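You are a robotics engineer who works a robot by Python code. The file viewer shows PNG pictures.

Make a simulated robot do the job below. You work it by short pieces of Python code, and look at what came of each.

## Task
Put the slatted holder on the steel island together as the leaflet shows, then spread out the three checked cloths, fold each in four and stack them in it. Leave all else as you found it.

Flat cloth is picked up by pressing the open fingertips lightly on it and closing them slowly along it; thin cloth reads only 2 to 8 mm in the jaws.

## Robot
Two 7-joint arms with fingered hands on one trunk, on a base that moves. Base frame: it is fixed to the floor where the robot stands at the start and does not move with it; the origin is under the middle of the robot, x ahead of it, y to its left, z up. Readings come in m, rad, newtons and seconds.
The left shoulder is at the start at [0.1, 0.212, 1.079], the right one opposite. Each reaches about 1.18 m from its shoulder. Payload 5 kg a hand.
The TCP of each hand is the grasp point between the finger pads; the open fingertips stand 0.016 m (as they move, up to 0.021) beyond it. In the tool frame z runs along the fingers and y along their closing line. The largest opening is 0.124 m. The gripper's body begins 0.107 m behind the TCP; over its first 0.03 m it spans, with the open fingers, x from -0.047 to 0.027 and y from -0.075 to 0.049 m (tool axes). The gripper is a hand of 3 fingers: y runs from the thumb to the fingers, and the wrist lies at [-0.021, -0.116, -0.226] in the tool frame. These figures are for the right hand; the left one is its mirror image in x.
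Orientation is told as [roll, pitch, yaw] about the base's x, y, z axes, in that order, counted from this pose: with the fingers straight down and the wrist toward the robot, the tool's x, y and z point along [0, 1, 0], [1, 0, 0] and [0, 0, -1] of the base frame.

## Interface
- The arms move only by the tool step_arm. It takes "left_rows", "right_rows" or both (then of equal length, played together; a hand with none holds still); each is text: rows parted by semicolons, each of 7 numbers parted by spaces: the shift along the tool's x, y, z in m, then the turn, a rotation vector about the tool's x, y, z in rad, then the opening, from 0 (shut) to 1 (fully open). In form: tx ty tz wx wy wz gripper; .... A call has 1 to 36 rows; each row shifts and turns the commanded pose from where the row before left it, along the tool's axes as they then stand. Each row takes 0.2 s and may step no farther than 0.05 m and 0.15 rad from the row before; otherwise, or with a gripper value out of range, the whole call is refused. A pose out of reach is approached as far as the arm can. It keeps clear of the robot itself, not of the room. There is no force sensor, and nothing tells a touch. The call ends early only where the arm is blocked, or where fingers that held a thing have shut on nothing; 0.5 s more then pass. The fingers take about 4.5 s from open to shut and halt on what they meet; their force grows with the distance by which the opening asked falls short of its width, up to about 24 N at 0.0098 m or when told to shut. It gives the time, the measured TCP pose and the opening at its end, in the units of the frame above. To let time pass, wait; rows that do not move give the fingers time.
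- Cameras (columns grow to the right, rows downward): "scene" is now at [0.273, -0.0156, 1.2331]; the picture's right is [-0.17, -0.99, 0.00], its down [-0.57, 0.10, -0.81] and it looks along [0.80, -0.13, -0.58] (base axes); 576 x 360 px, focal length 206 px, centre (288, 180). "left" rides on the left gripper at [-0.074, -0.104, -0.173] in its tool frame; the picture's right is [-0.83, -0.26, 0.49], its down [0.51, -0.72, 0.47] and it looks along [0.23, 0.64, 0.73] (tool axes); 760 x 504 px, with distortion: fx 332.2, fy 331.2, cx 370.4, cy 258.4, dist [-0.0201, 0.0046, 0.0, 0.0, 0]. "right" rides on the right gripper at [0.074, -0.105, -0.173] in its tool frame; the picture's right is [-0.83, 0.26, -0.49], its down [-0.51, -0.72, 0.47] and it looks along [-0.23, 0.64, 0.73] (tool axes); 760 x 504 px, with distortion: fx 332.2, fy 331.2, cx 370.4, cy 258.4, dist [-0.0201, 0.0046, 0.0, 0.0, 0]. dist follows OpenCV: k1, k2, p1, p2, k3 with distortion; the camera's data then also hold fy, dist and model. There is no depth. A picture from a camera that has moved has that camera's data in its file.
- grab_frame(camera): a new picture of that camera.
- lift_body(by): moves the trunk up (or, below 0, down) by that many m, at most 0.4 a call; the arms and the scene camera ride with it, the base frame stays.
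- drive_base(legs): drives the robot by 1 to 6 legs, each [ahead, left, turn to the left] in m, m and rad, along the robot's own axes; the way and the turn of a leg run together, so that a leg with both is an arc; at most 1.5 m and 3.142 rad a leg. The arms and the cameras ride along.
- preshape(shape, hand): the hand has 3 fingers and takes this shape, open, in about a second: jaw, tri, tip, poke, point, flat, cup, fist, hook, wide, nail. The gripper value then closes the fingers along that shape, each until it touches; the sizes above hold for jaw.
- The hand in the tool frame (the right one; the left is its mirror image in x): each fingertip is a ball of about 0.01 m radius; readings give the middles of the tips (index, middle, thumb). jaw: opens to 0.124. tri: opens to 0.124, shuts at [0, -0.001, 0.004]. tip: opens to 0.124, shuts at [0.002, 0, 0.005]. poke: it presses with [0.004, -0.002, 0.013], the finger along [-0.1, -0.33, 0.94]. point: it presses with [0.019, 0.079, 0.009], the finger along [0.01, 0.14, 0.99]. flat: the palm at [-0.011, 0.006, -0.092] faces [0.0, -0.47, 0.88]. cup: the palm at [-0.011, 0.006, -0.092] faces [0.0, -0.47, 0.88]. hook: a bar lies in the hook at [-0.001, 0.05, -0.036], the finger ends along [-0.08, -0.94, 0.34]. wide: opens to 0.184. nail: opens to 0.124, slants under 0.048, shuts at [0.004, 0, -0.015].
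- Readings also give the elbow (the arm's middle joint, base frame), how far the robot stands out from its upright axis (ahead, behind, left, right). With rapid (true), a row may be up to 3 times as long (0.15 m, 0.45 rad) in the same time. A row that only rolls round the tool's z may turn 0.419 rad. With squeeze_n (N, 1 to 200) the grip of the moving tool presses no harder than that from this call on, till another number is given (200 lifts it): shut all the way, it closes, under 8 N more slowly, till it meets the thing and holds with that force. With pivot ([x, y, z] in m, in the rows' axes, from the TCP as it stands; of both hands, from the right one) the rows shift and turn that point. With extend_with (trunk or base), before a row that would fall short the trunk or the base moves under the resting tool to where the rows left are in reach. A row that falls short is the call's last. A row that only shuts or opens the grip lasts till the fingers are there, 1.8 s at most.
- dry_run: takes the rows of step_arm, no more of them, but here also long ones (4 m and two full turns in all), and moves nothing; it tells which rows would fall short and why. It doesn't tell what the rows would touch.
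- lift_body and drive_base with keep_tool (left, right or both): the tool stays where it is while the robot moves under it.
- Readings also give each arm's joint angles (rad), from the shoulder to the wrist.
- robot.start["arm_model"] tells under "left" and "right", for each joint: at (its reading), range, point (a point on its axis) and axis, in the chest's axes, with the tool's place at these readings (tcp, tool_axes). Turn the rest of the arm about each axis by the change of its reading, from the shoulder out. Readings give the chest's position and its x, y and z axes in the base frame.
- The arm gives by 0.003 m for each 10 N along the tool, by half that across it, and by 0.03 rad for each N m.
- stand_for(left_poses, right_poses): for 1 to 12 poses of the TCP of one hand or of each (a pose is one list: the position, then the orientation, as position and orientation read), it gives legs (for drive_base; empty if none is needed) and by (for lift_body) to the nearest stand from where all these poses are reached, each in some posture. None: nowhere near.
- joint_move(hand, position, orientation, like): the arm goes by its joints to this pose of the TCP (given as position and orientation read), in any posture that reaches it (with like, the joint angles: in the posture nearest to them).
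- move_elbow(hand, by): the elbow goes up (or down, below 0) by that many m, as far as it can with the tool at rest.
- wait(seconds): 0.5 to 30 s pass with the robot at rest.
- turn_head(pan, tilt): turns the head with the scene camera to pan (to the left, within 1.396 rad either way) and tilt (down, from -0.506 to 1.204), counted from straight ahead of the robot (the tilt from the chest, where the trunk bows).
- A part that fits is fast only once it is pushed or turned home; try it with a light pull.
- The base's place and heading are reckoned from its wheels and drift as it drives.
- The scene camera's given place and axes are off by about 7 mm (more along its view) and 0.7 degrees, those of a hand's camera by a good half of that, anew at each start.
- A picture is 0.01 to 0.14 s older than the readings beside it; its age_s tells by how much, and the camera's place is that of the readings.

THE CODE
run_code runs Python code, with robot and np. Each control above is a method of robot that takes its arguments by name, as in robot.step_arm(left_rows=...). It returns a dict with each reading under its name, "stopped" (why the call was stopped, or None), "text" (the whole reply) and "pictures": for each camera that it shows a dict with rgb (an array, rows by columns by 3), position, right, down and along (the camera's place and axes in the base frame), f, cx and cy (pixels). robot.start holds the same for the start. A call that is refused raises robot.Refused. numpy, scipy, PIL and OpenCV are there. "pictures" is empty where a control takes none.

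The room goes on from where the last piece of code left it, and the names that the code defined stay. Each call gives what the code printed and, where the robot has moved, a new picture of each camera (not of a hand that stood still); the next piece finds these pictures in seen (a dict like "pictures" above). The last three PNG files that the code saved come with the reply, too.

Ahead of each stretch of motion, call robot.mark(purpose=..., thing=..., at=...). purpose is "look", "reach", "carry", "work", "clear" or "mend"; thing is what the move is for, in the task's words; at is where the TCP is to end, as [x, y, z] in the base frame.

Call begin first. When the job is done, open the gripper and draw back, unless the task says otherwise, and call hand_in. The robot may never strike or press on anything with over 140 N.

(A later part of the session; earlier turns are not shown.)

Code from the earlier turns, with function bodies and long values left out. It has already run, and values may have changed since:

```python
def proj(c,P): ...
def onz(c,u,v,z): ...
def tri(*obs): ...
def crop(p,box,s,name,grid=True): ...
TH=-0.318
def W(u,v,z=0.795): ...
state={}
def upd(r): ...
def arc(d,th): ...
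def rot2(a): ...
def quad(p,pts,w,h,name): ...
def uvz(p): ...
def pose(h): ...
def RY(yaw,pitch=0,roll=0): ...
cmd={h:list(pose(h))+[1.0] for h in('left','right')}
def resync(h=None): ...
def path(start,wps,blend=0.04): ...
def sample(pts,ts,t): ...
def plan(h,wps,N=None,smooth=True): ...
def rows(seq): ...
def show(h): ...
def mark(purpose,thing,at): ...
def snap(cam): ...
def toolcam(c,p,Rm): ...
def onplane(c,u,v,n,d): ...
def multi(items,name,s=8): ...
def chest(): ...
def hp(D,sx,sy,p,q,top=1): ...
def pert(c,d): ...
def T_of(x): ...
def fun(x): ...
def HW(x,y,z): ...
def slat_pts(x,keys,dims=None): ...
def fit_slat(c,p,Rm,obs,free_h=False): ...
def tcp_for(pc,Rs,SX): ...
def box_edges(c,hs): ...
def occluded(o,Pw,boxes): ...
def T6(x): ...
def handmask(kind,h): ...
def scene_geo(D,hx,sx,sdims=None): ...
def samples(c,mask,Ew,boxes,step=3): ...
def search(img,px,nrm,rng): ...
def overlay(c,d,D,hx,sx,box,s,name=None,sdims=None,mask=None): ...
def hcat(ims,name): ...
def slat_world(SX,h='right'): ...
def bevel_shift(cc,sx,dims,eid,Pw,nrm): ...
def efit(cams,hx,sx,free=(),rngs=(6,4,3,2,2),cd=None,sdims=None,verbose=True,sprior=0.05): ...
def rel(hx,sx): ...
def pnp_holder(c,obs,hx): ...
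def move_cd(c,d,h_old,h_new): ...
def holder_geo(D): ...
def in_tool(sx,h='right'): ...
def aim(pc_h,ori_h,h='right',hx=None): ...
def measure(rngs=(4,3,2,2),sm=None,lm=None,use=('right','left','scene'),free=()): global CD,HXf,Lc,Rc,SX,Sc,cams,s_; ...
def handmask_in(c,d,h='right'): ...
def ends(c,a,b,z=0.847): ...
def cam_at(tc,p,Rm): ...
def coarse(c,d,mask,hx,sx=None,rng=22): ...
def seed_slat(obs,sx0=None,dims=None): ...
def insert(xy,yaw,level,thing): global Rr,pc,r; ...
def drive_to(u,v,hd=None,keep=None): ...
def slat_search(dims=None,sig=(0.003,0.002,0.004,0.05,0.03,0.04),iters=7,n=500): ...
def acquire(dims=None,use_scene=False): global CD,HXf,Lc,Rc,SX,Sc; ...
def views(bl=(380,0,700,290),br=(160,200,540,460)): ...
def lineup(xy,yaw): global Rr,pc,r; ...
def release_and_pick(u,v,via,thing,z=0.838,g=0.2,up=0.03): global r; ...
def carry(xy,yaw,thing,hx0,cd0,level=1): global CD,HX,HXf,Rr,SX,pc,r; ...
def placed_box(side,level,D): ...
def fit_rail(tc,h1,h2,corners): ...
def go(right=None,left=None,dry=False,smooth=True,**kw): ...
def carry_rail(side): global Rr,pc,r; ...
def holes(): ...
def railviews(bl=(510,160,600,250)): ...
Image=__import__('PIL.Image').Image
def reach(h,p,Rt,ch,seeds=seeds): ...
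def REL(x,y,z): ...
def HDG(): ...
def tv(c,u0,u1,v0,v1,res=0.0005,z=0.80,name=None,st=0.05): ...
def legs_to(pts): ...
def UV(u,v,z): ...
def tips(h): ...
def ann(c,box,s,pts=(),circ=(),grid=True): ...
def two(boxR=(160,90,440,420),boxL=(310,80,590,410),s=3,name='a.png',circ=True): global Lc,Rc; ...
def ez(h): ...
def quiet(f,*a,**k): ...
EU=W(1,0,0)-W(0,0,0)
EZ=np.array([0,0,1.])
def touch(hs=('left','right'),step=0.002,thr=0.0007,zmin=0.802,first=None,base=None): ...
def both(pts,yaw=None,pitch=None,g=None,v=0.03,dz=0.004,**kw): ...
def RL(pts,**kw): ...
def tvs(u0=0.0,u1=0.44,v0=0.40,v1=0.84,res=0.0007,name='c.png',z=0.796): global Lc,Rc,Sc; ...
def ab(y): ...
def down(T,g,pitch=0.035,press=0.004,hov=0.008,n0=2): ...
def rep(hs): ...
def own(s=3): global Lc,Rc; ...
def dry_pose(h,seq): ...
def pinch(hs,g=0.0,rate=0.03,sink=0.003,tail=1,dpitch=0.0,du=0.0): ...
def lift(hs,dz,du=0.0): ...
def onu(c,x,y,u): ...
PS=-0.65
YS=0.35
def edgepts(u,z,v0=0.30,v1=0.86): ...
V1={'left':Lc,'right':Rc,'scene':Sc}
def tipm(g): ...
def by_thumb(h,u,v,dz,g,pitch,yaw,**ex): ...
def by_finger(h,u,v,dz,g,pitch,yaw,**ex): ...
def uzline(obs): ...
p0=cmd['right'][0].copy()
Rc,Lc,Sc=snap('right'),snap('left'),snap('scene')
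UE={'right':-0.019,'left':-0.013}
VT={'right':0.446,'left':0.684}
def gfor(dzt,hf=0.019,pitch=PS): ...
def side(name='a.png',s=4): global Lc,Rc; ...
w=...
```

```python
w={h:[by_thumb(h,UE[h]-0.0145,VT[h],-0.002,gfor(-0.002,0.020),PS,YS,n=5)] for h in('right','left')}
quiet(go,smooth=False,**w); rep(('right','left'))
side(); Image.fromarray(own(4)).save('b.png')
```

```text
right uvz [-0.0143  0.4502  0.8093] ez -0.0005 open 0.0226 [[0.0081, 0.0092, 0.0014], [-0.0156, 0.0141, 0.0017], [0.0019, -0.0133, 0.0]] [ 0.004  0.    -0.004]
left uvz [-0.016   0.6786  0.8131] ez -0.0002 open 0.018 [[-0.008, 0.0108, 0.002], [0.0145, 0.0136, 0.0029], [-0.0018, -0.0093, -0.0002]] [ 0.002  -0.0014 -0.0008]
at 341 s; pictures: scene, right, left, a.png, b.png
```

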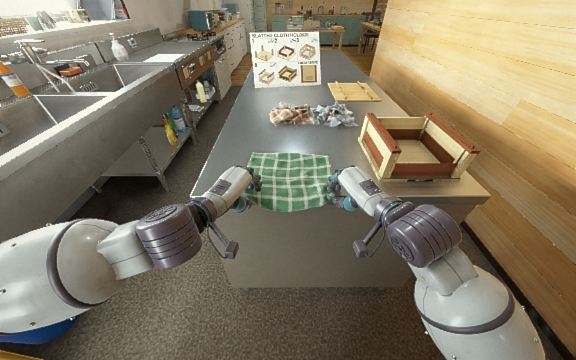

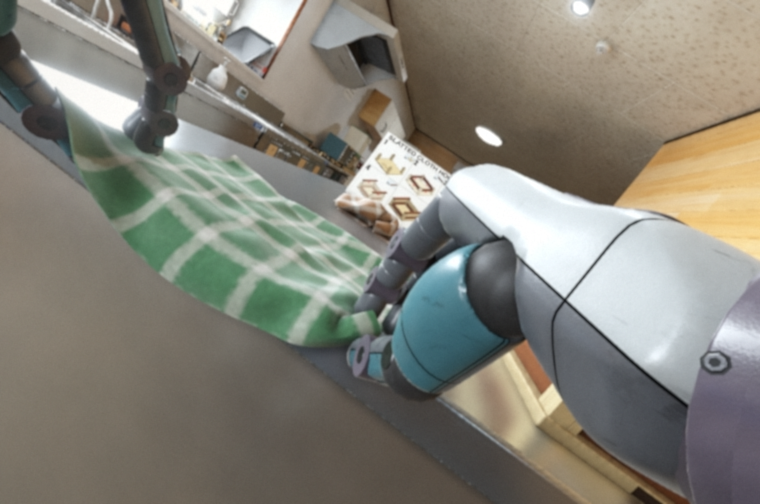

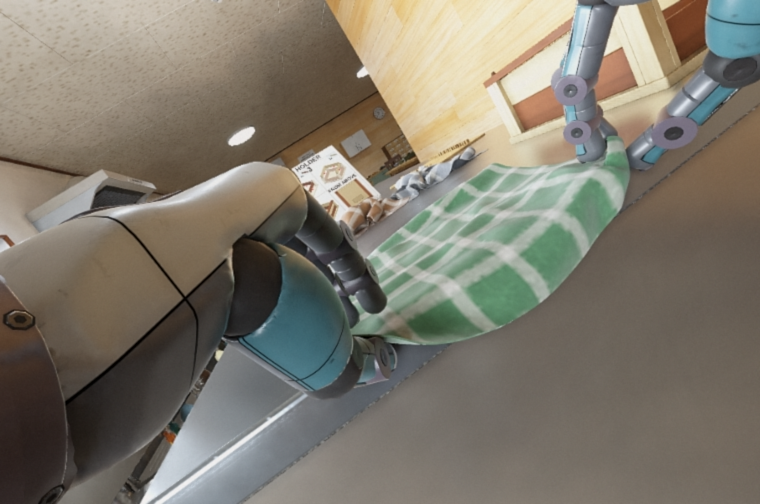

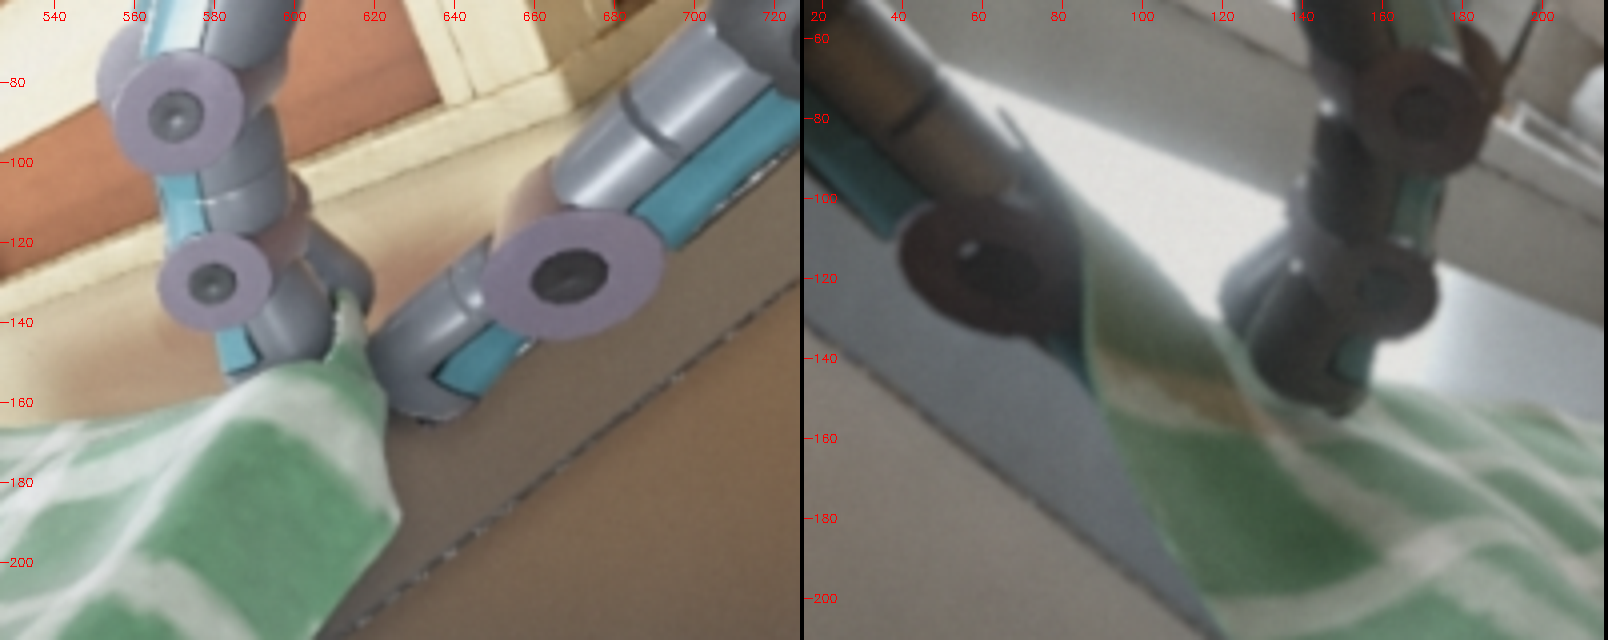

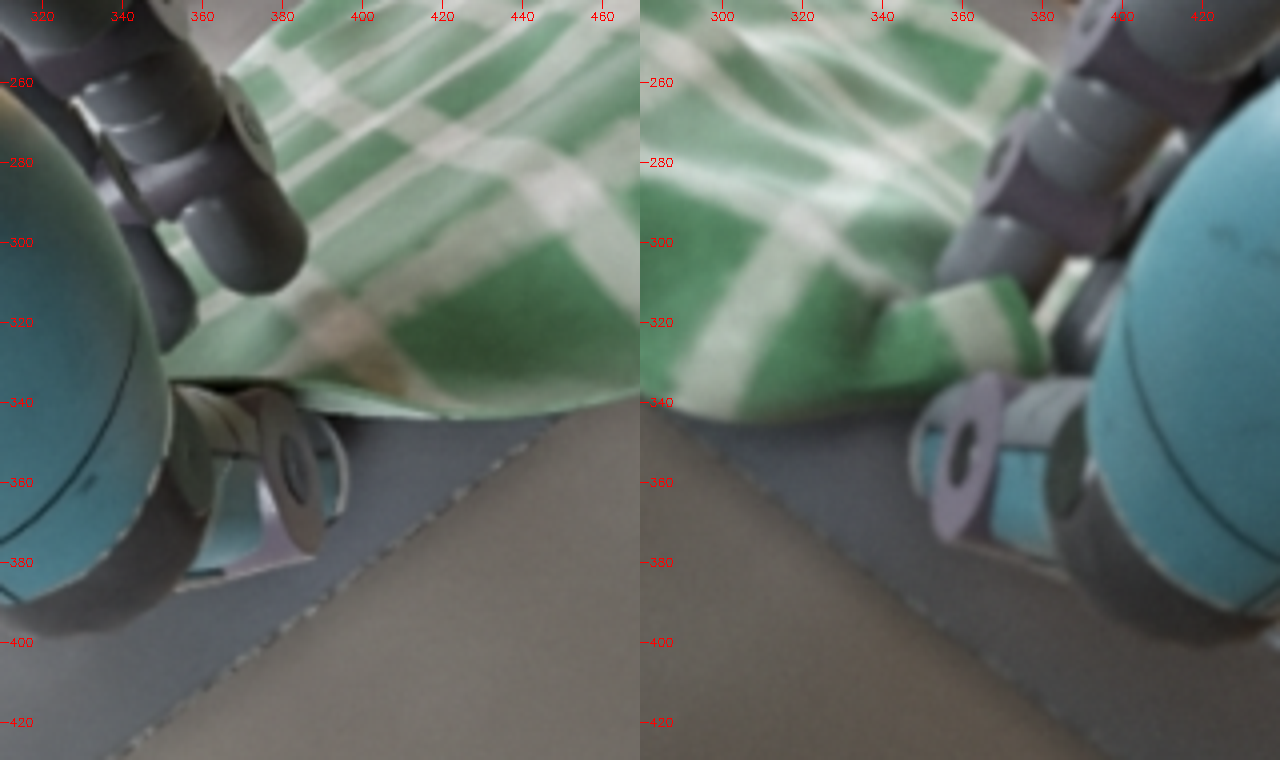

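```python
pinch(('right','left'),g=0.0,sink=0.0,tail=2)
S1=side(None,3)
mark("work","green checked cloth",W(-0.005,0.565,0.815))
w={h:[dict(p=cmd[h][0]+0.012*EZ+0.003*EU,n=2),dict(p=cmd[h][0]+0.06*EZ+0.03*EU,R=RY(TH+s*0.3,-0.45),n=4)] for h,s in(('right',1),('left',-1))}
try: quiet(go,**w)
except RuntimeError as e: print(e)
rep(('right','left'))
S2=side(None,3); hcat(S1,'a.png'); hcat(S2+[own(2)],'b.png')
```

```text
right uvz [-0.014   0.45    0.8089] ez -0.0009 open 0.0075 [[0.0077, 0.0087, 0.0036], [-0.0147, 0.0104, 0.0045], [0.0015, -0.0147, 0.0032]] [ 0.004  -0.0022 -0.0024]
left uvz [-0.015   0.6796  0.8128] ez -0.0005 open 0.0112 [[-0.0081, 0.0141, 0.0033], [0.0155, 0.0133, 0.0044], [-0.0018, -0.0127, 0.0037]] [ 0.001   0.0006 -0.0008]
stopped in row 6 (right hand): the held thing left the tool; the commanded pose is now the measured one
right uvz [0.0173 0.4501 0.8688] ez 0.0000 open 0.0 [[0.0082, 0.0058, 0.0048], [-0.0146, 0.0045, 0.0041], [-0.0006, -0.0068, 0.004]] [0. 0. 0.]
left uvz [0.0156 0.6785 0.8724] ez 0.0000 open 0.0 [[-0.0091, 0.0104, 0.0065], [0.0164, 0.0023, 0.0063], [0.0006, -0.0086, 0.0053]] [0. 0. 0.]
at 361 s; pictures: scene, right, left, a.png, b.png
```

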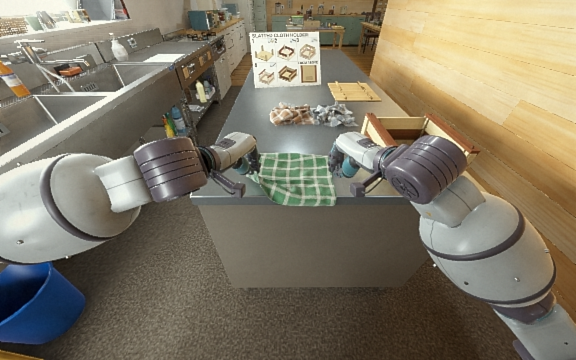

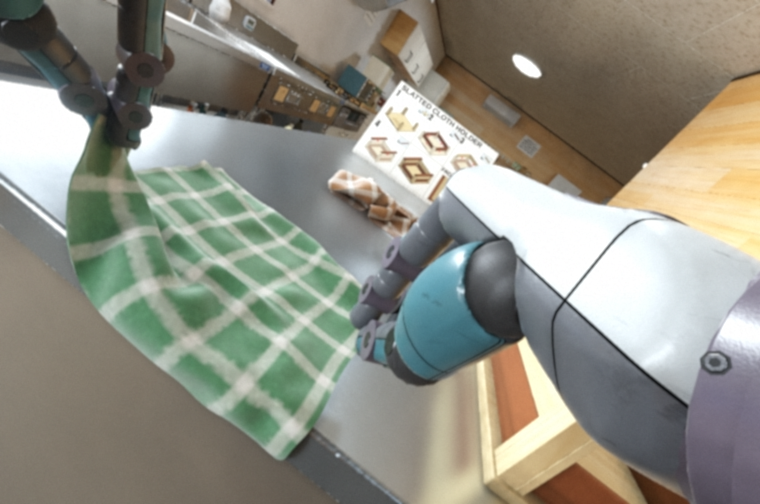

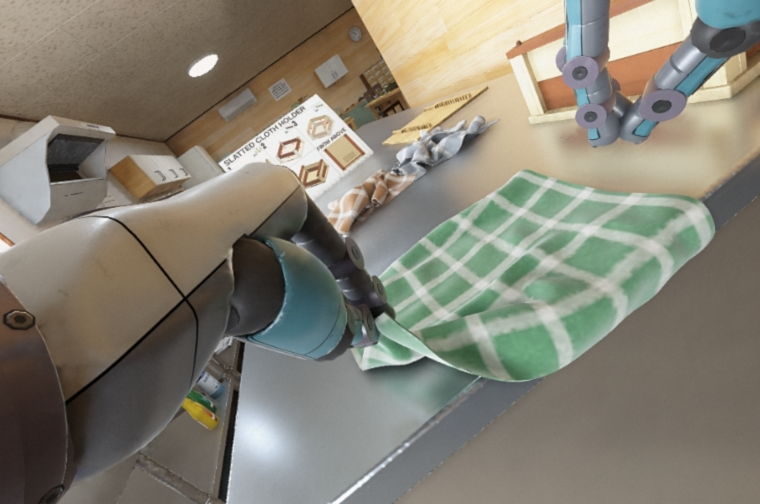

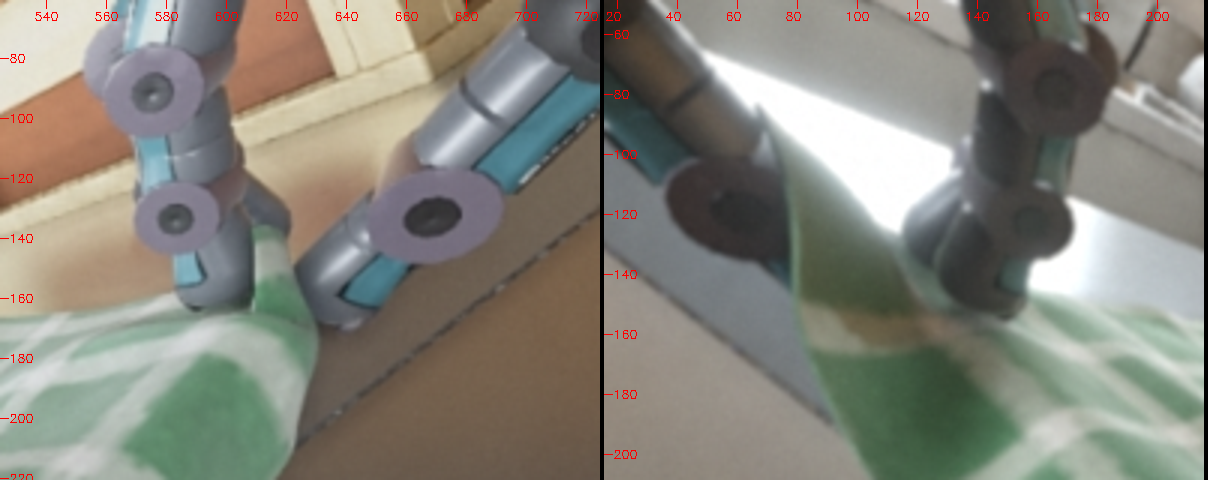

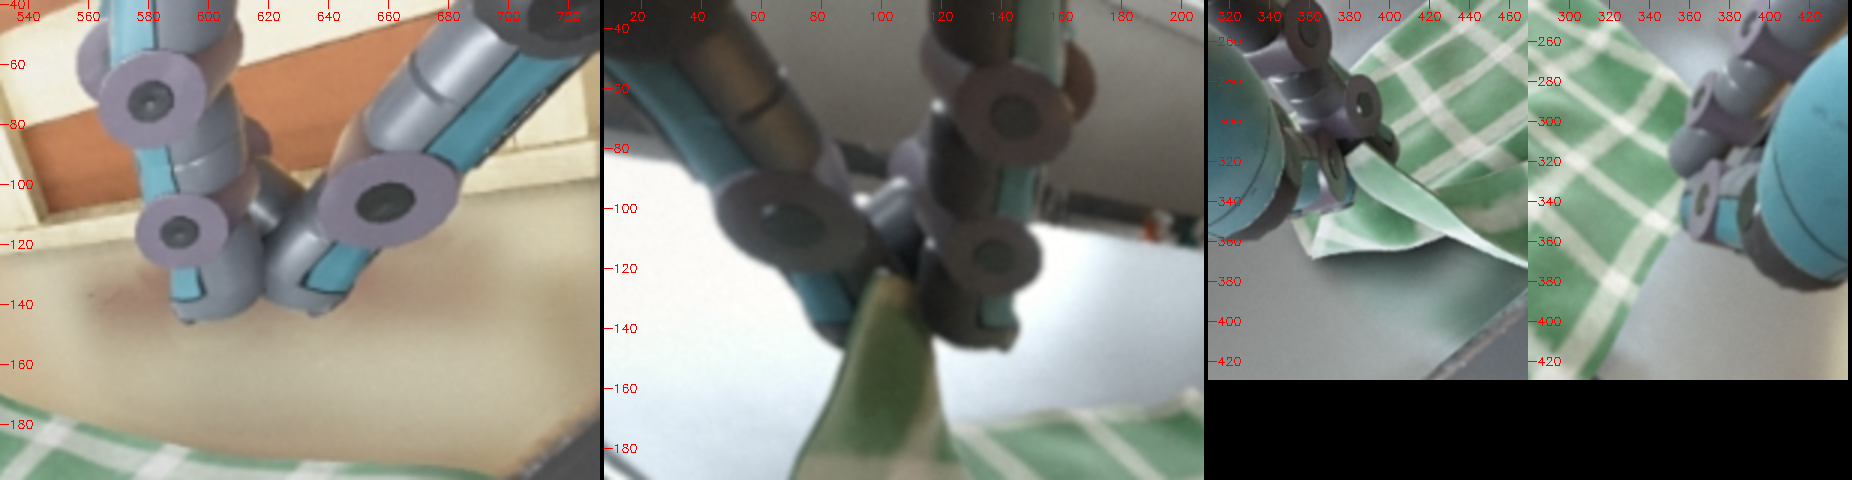

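```python
Sc=snap('scene')
hcat([ann(Lc,(600,150,760,310),5),ann(Rc,(200,350,400,504),5)],'a.png')
crop(Sc,(210,130,380,240),8,'c.png')
for x,y in[(316,430),(400,500)]: print('R edge',uvz(onz(Rc,x,y,0.7975)))
print('R bottom',uzline([(V1['right'],420,459.5),(Rc,300,470)]))
P,e=tri((Lc,714,232),(Rc,281,461)); print(uvz(P),e)
print(cmd['left'][2],cmd['right'][2],uvz(state['left_elbow']),uvz(state['right_elbow']),state['right_joint angles'],state['left_joint angles'])
```

```text
R edge [-0.0093  0.4386  0.7975]
R edge [-0.0105  0.3697  0.7975]
R bottom (array([-0.0136,  0.7642]), array([-0.,  0.]))
[-0.016   0.4437  0.7693] [0.0039, 0.0039]
0.0 0.0 [-0.3298  1.1621  0.9351] [-0.3774  0.0874  0.751 ] [1.141, 0.648, -0.428, 2.335, -2.695, 1.353, -2.595] [1.655, 0.965, -1.082, 2.342, 0.435, -1.178, 1.066]
at 363 s; pictures: a.png, c.png
```

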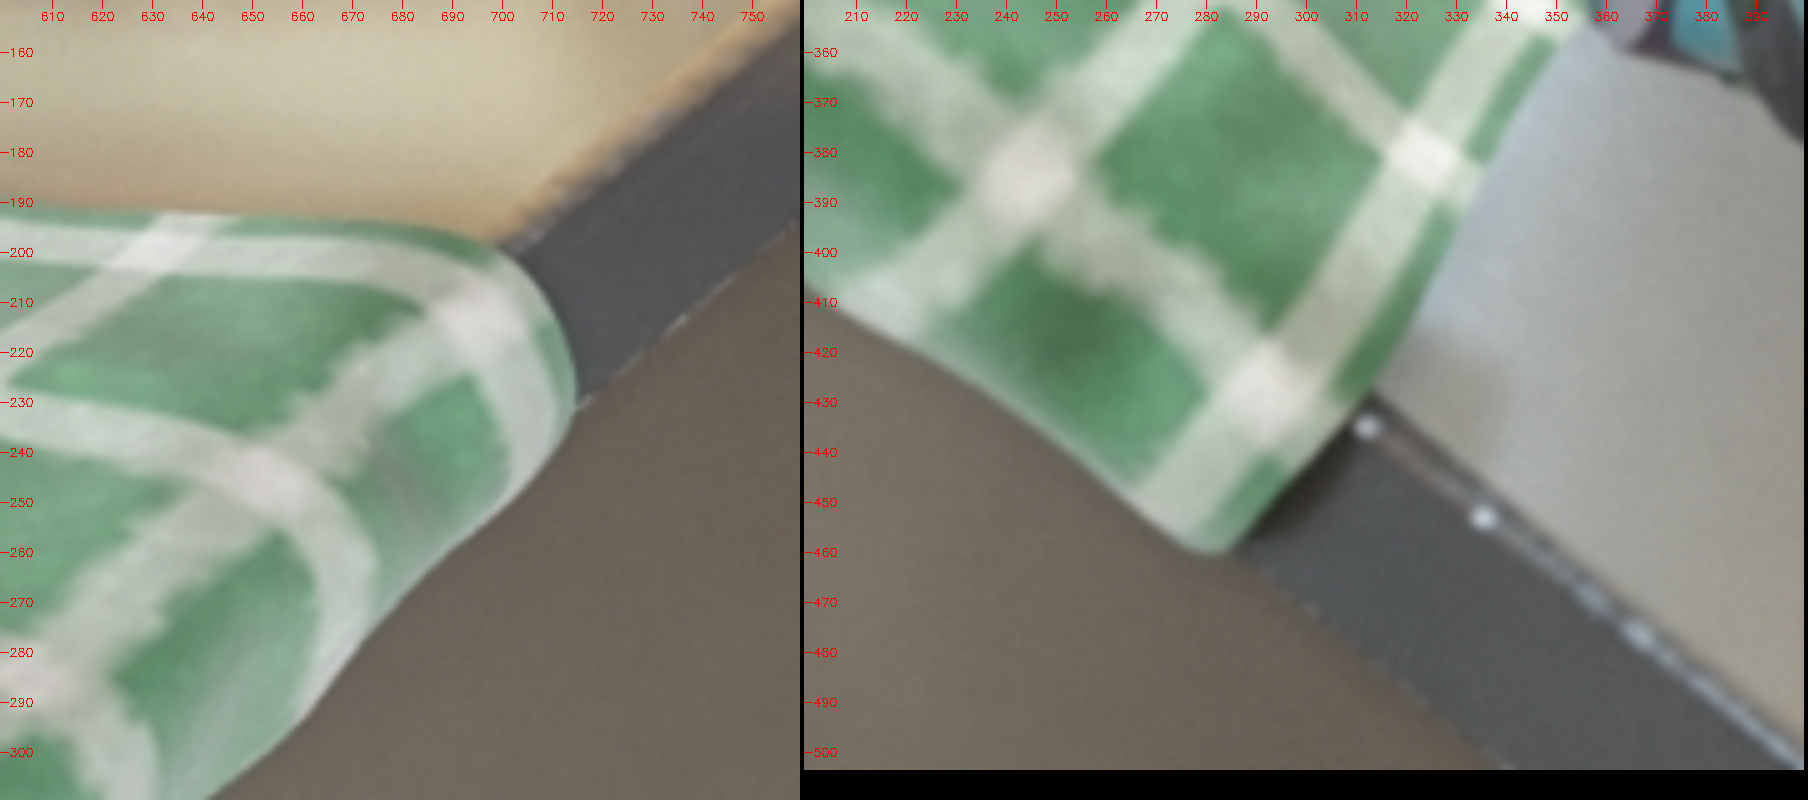

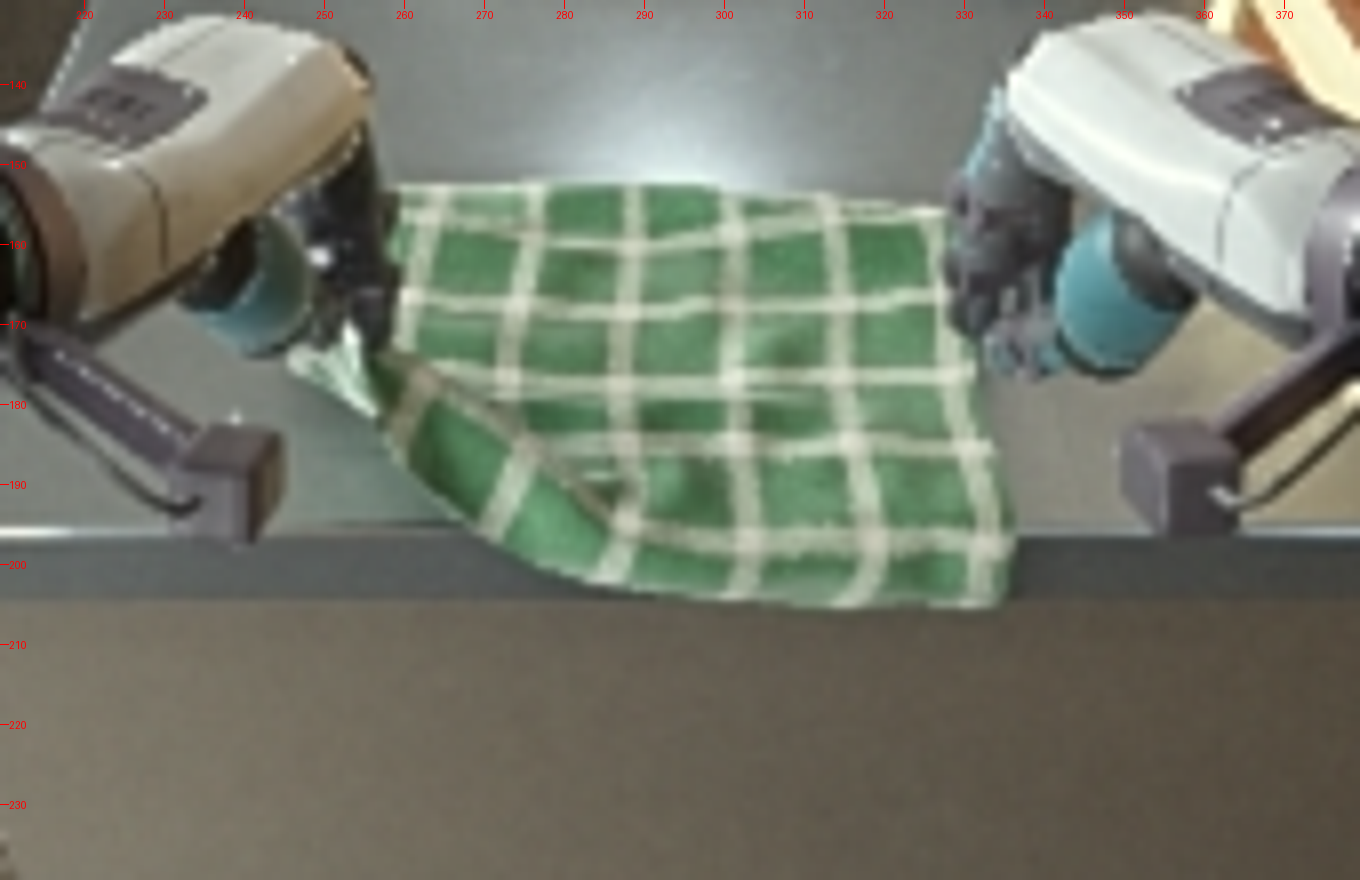

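```python
UE['right']=-0.0095; VT['right']=0.461; h='right'; ue=UE[h]
mark("mend","green checked cloth",W(-0.014,0.463,0.809))
G0=0.74
w=[by_finger(h,ue+0.028,0.488,0.045,0.45,PS,YS,n=8),by_finger(h,ue+0.028,0.488,0.022,G0,PS,YS,n=7),by_finger(h,ue+0.028,0.488,0.0095,G0,PS,YS,n=2),by_finger(h,ue+0.019,0.488,0.0095,G0,PS,YS,n=2),by_finger(h,ue+0.019,0.488,0.016,G0,PS,YS,n=1),
   by_thumb(h,ue-0.03,VT[h],-0.052,G0,PS,YS,n=2)]
quiet(go,right=w,smooth=False); rep([h]); print([uvz(t) for t in tips(h)])
S1=side(None,4)[0]
quiet(go,right=[by_thumb(h,ue+0.004,VT[h],-0.052,G0,PS,YS,n=3),by_thumb(h,ue+0.003,VT[h],-0.044,0.70,PS,YS,n=2)],smooth=False); rep([h])
S2=side(None,4)[0]
hcat([S1,S2],'a.png'); Image.fromarray(own(4)).save('b.png')
```

```text
right uvz [0.001  0.475  0.7822] ez 0.0004 open 0.0889 [[0.0083, 0.0549, 0.0046], [-0.0156, 0.0549, 0.0045], [0.0005, -0.0564, 0.002]] [ 0.001   0.0068 -0.0064]
[array([0.0417, 0.4991, 0.8117]), array([0.05  , 0.4767, 0.8118]), array([-0.0401,  0.4602,  0.7465])]
right uvz [0.0307 0.4746 0.7869] ez -0.0014 open 0.0886 [[0.0092, 0.0494, 0.0046], [-0.0146, 0.052, 0.005], [0.0027, -0.0615, 0.0031]] [0.004  0.0006 0.0032]
at 370 s; pictures: scene, right, a.png, b.png
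```

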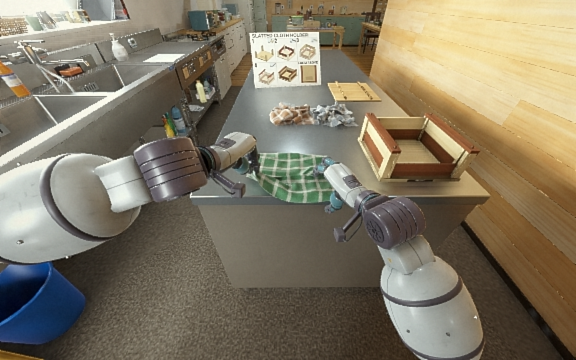

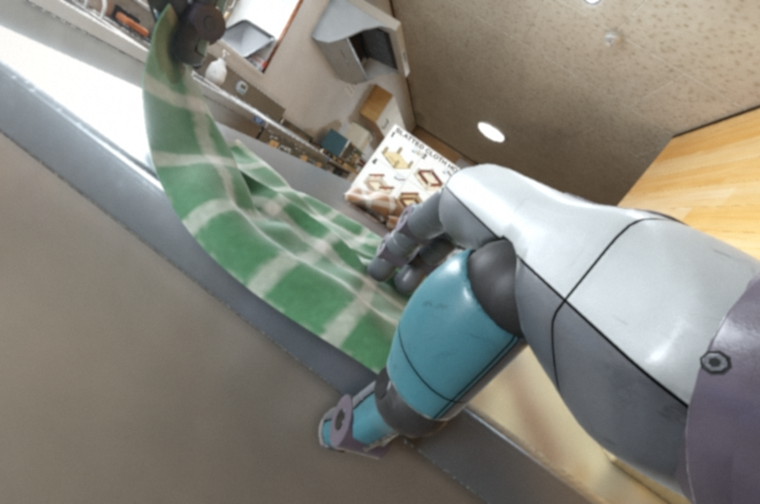

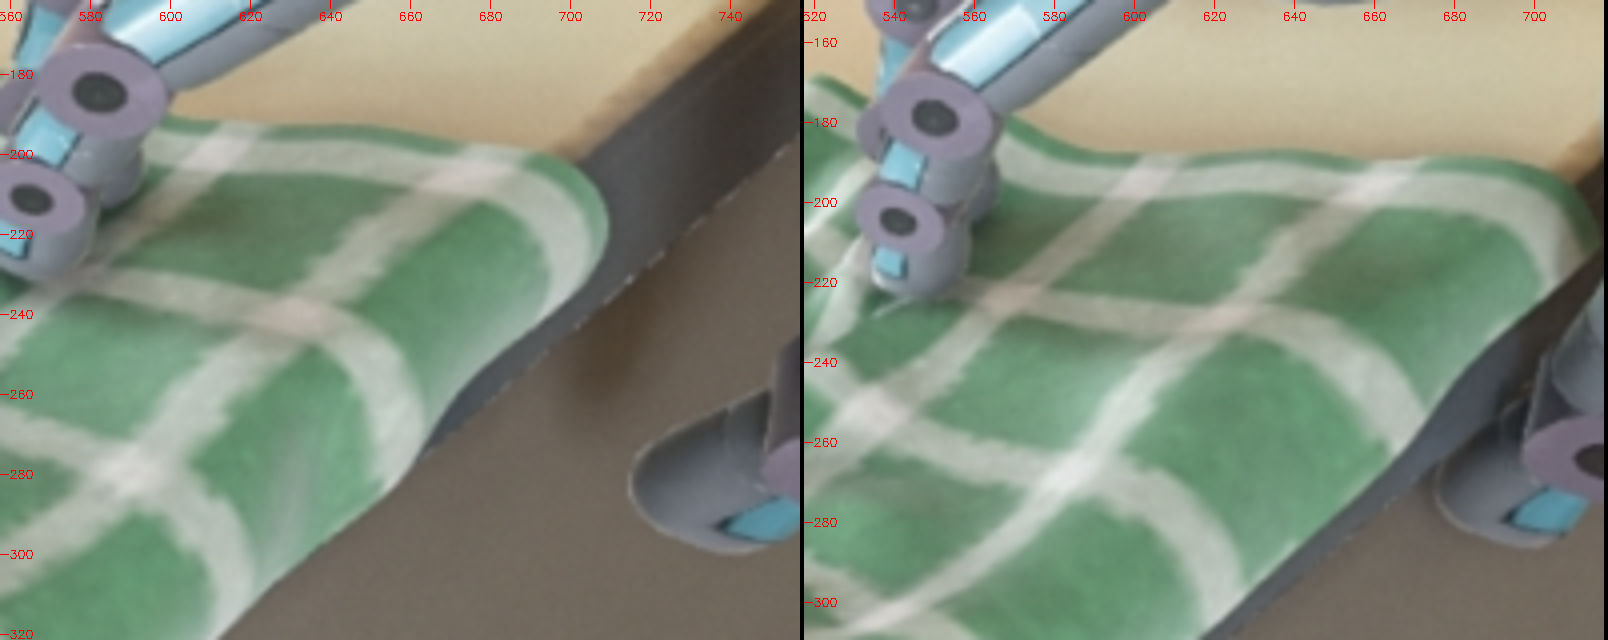

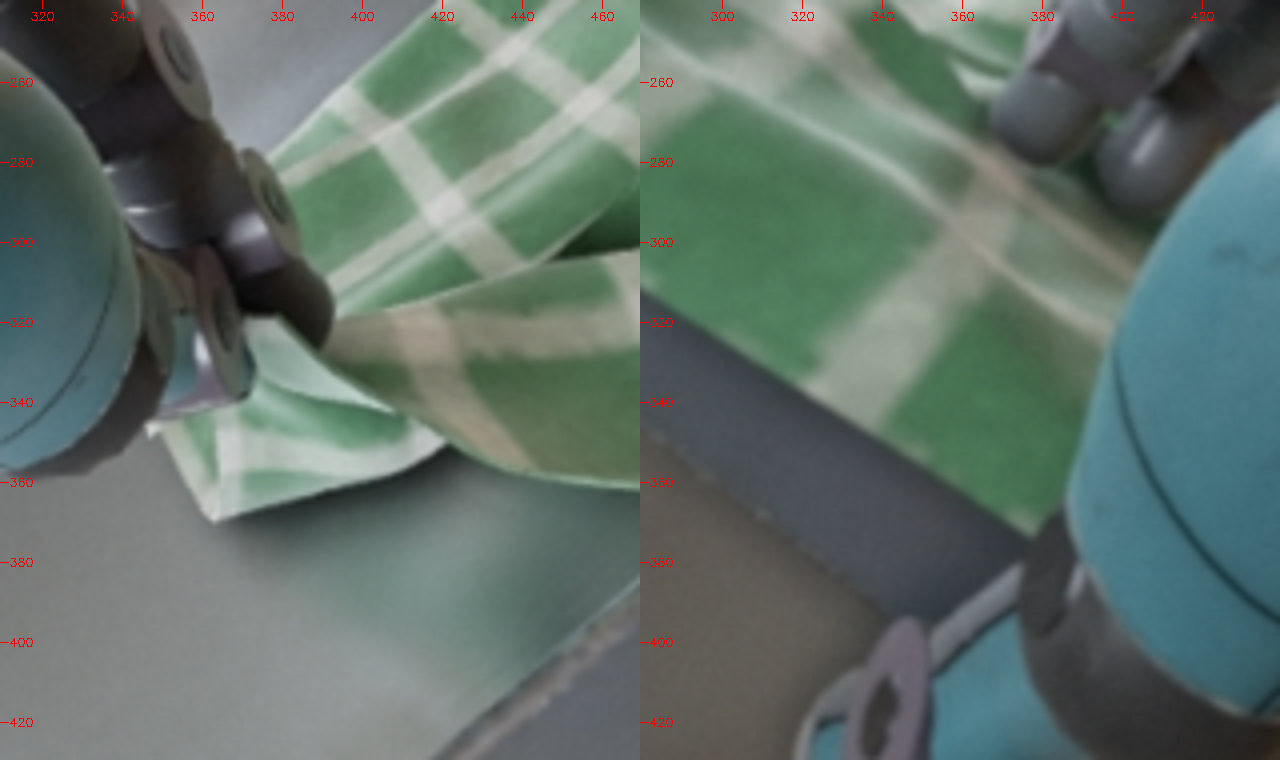

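```python
w=[by_thumb(h,ue-0.002,VT[h],-0.046,0.79,PS,YS,n=2),by_thumb(h,ue-0.0125,VT[h],-0.040,gfor(-0.040,0.026),PS,YS,n=2),by_thumb(h,ue-0.012,VT[h],-0.018,gfor(-0.018,0.026),PS,YS,n=7)]
quiet(go,right=w,smooth=False); rep([h]); print([uvz(t) for t in tips(h)])
Lc,Rc=snap('left'),snap('right')
hcat([ann(Lc,(560,140,760,320),5),ann(Rc,(280,240,440,430),5)],'a.png')
```

```text
right uvz [0.004  0.4712 0.8062] ez 0.0014 open 0.0562 [[0.0076, 0.0364, 0.0048], [-0.015, 0.0369, 0.0037], [0.0011, -0.0396, 0.0045]] [-0.     -0.0002  0.0016]
[array([0.0314, 0.4892, 0.8244]), array([0.0388, 0.4679, 0.8256]), array([-0.0235,  0.4624,  0.7787])]
at 373 s; pictures: scene, right, a.png
```

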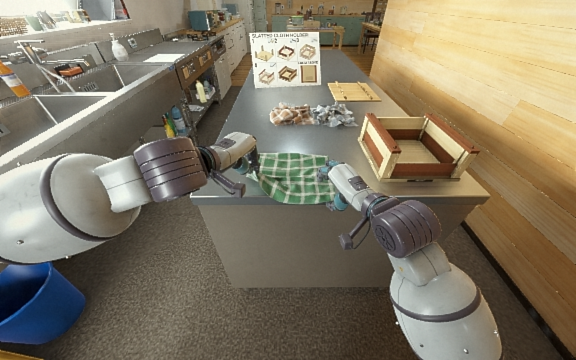

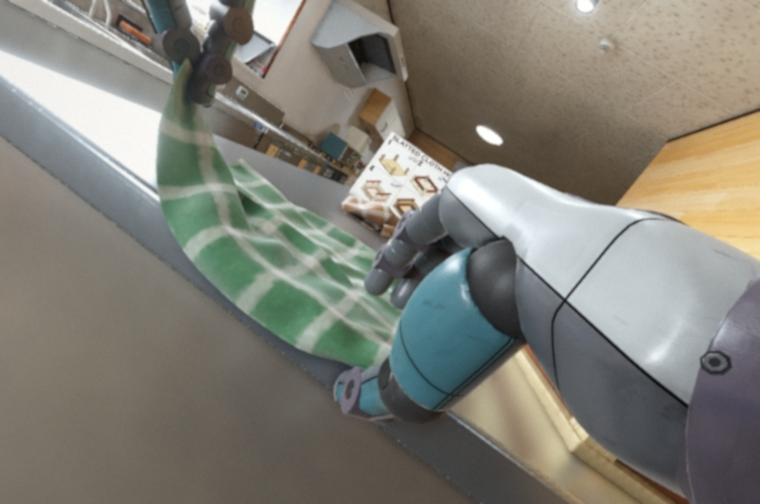

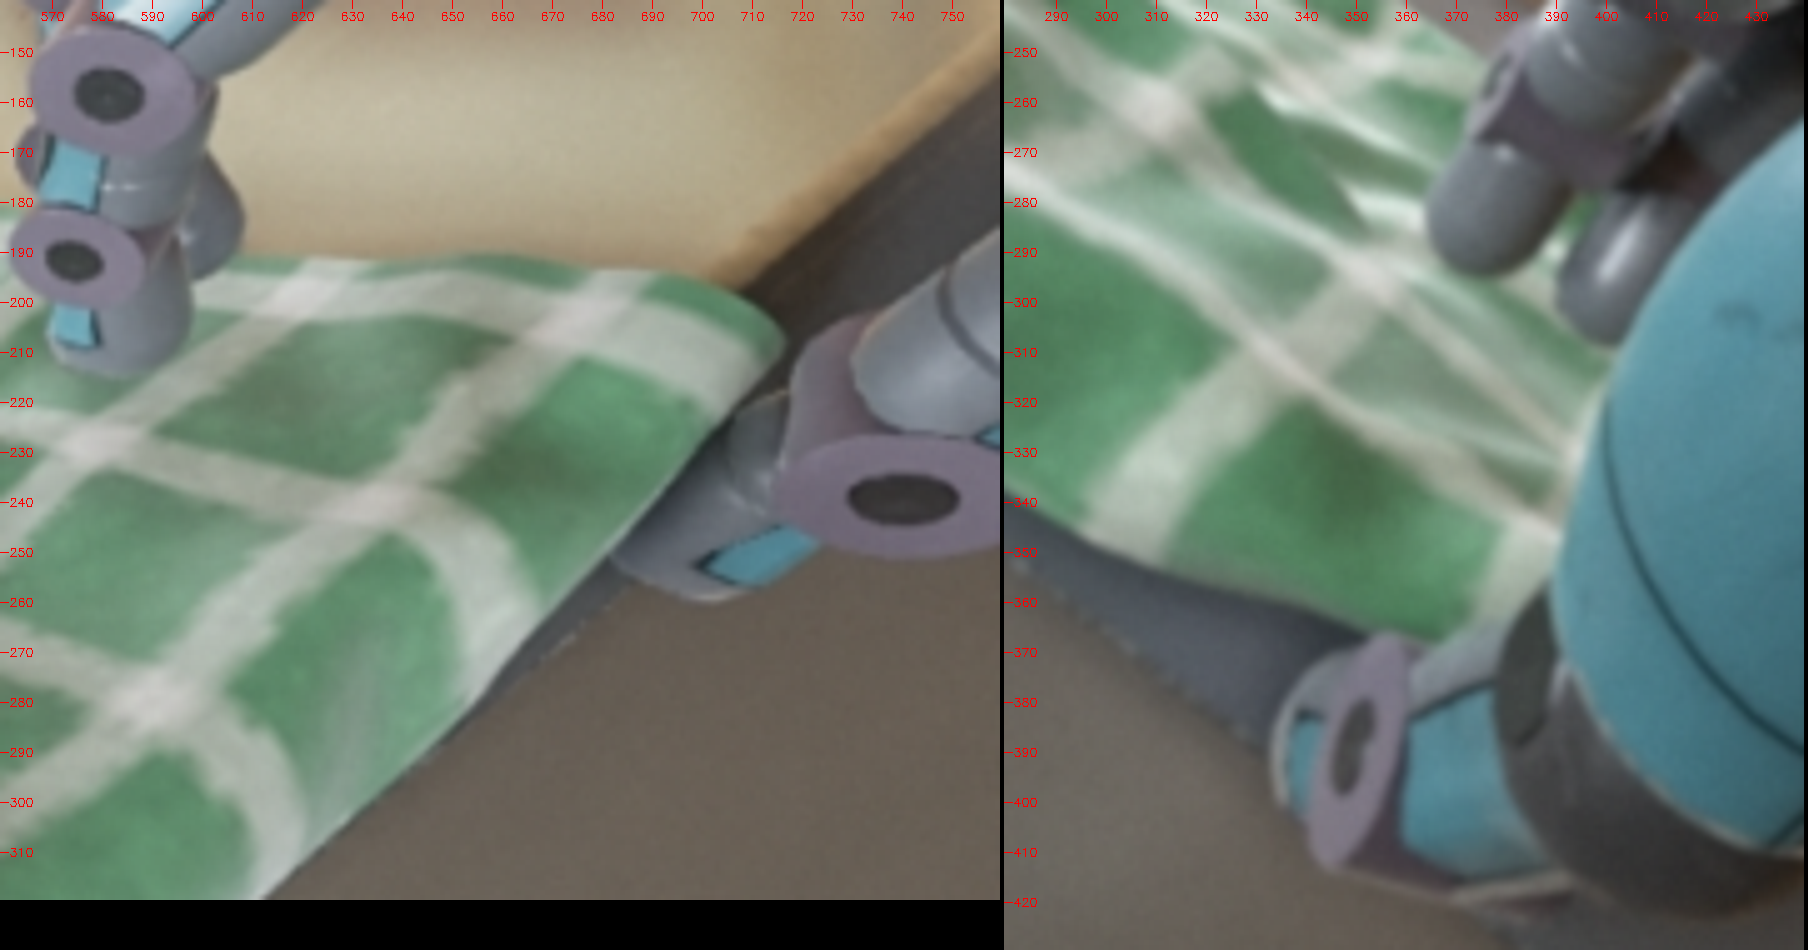

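```python
a1=by_thumb(h,ue-0.0125,VT[h],-0.009,gfor(-0.009,0.018),PS,YS,n=5)
a2=by_thumb(h,ue-0.0125,VT[h],-0.0115,gfor(-0.0115,0.0105),PS,YS,n=1)
a3=by_finger(h,ue+0.008,VT[h]+0.008,0.0112,0.11,-0.55,YS,n=2)
a4=by_finger(h,ue+0.004,VT[h]+0.007,0.013,0.0,-0.55,YS,n=1)
quiet(go,right=[a1,a2,a3,a4,dict(n=3)],smooth=False); rep([h])
Lc,Rc=snap('left'),snap('right')
hcat([ann(Lc,(560,140,760,320),5),ann(Rc,(280,240,440,430),5)],'a.png')
```

```text
right uvz [-0.0163  0.4638  0.8122] ez 0.0027 open 0.0 [[0.0083, 0.0053, 0.0061], [-0.0158, 0.0087, 0.0061], [0.0005, -0.0151, 0.0043]] [-0.005   0.002   0.0017]
at 376 s; pictures: scene, right, a.png
```

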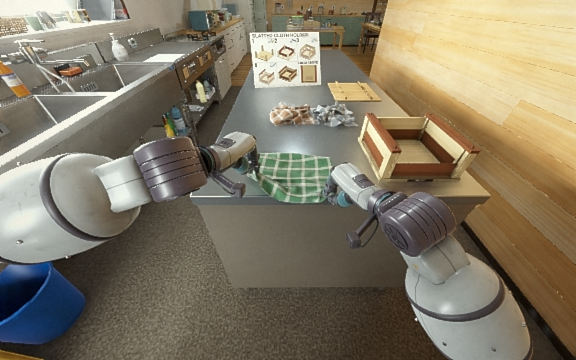

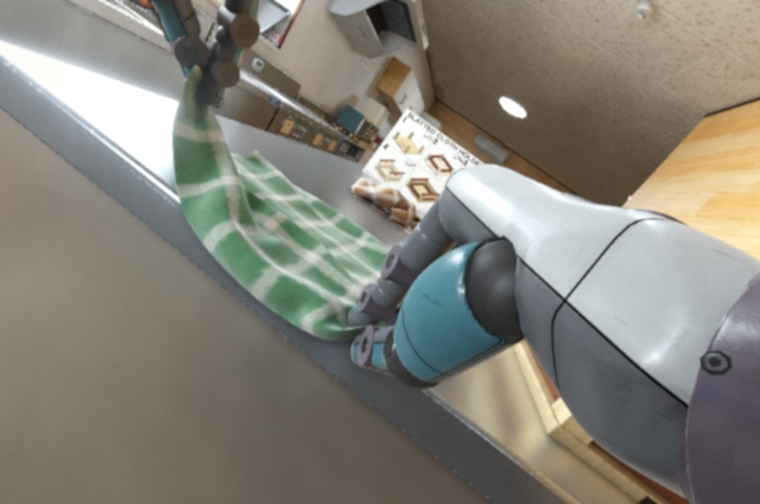

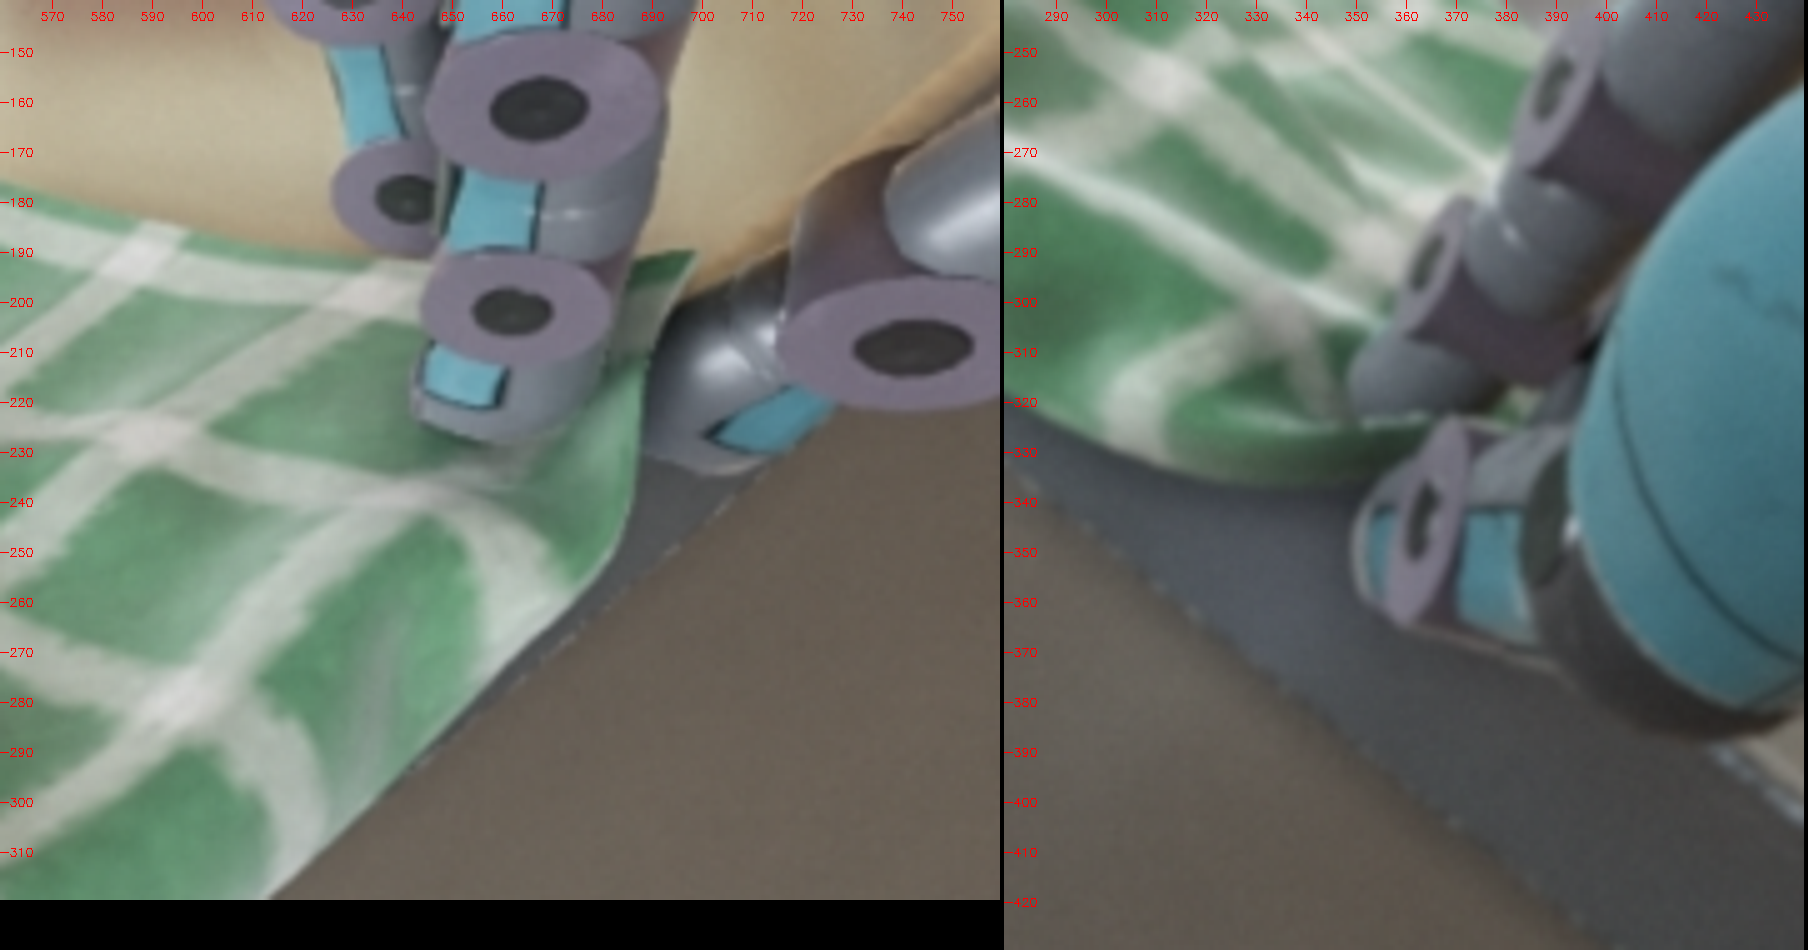

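```python
mark("work","green checked cloth",W(-0.005,0.565,0.815))
w=[dict(p=cmd[h][0]+0.012*EZ,n=2),dict(p=W(0.016,0.455,0.869),R=RY(TH+0.3,-0.45),n=5)]
try: quiet(go,right=w)
except RuntimeError as e: print(e)
rep(('right','left')); side(); Image.fromarray(own(4)).save('b.png')
```

```text
right uvz [0.0156 0.4544 0.8697] ez 0.0007 open 0.0 [[0.0083, 0.0044, 0.0051], [-0.0149, 0.0064, 0.0042], [-0.0031, -0.0133, 0.0046]] [-0.004  -0.0033 -0.0036]
left uvz [0.0155 0.6788 0.8723] ez -0.0001 open 0.0 [[-0.0085, 0.0051, 0.0046], [0.017, 0.0084, 0.007], [0.006, 0.0046, 0.0]] [-0.002 -0.    -0.   ]
at 379 s; pictures: scene, right, a.png, b.png
```

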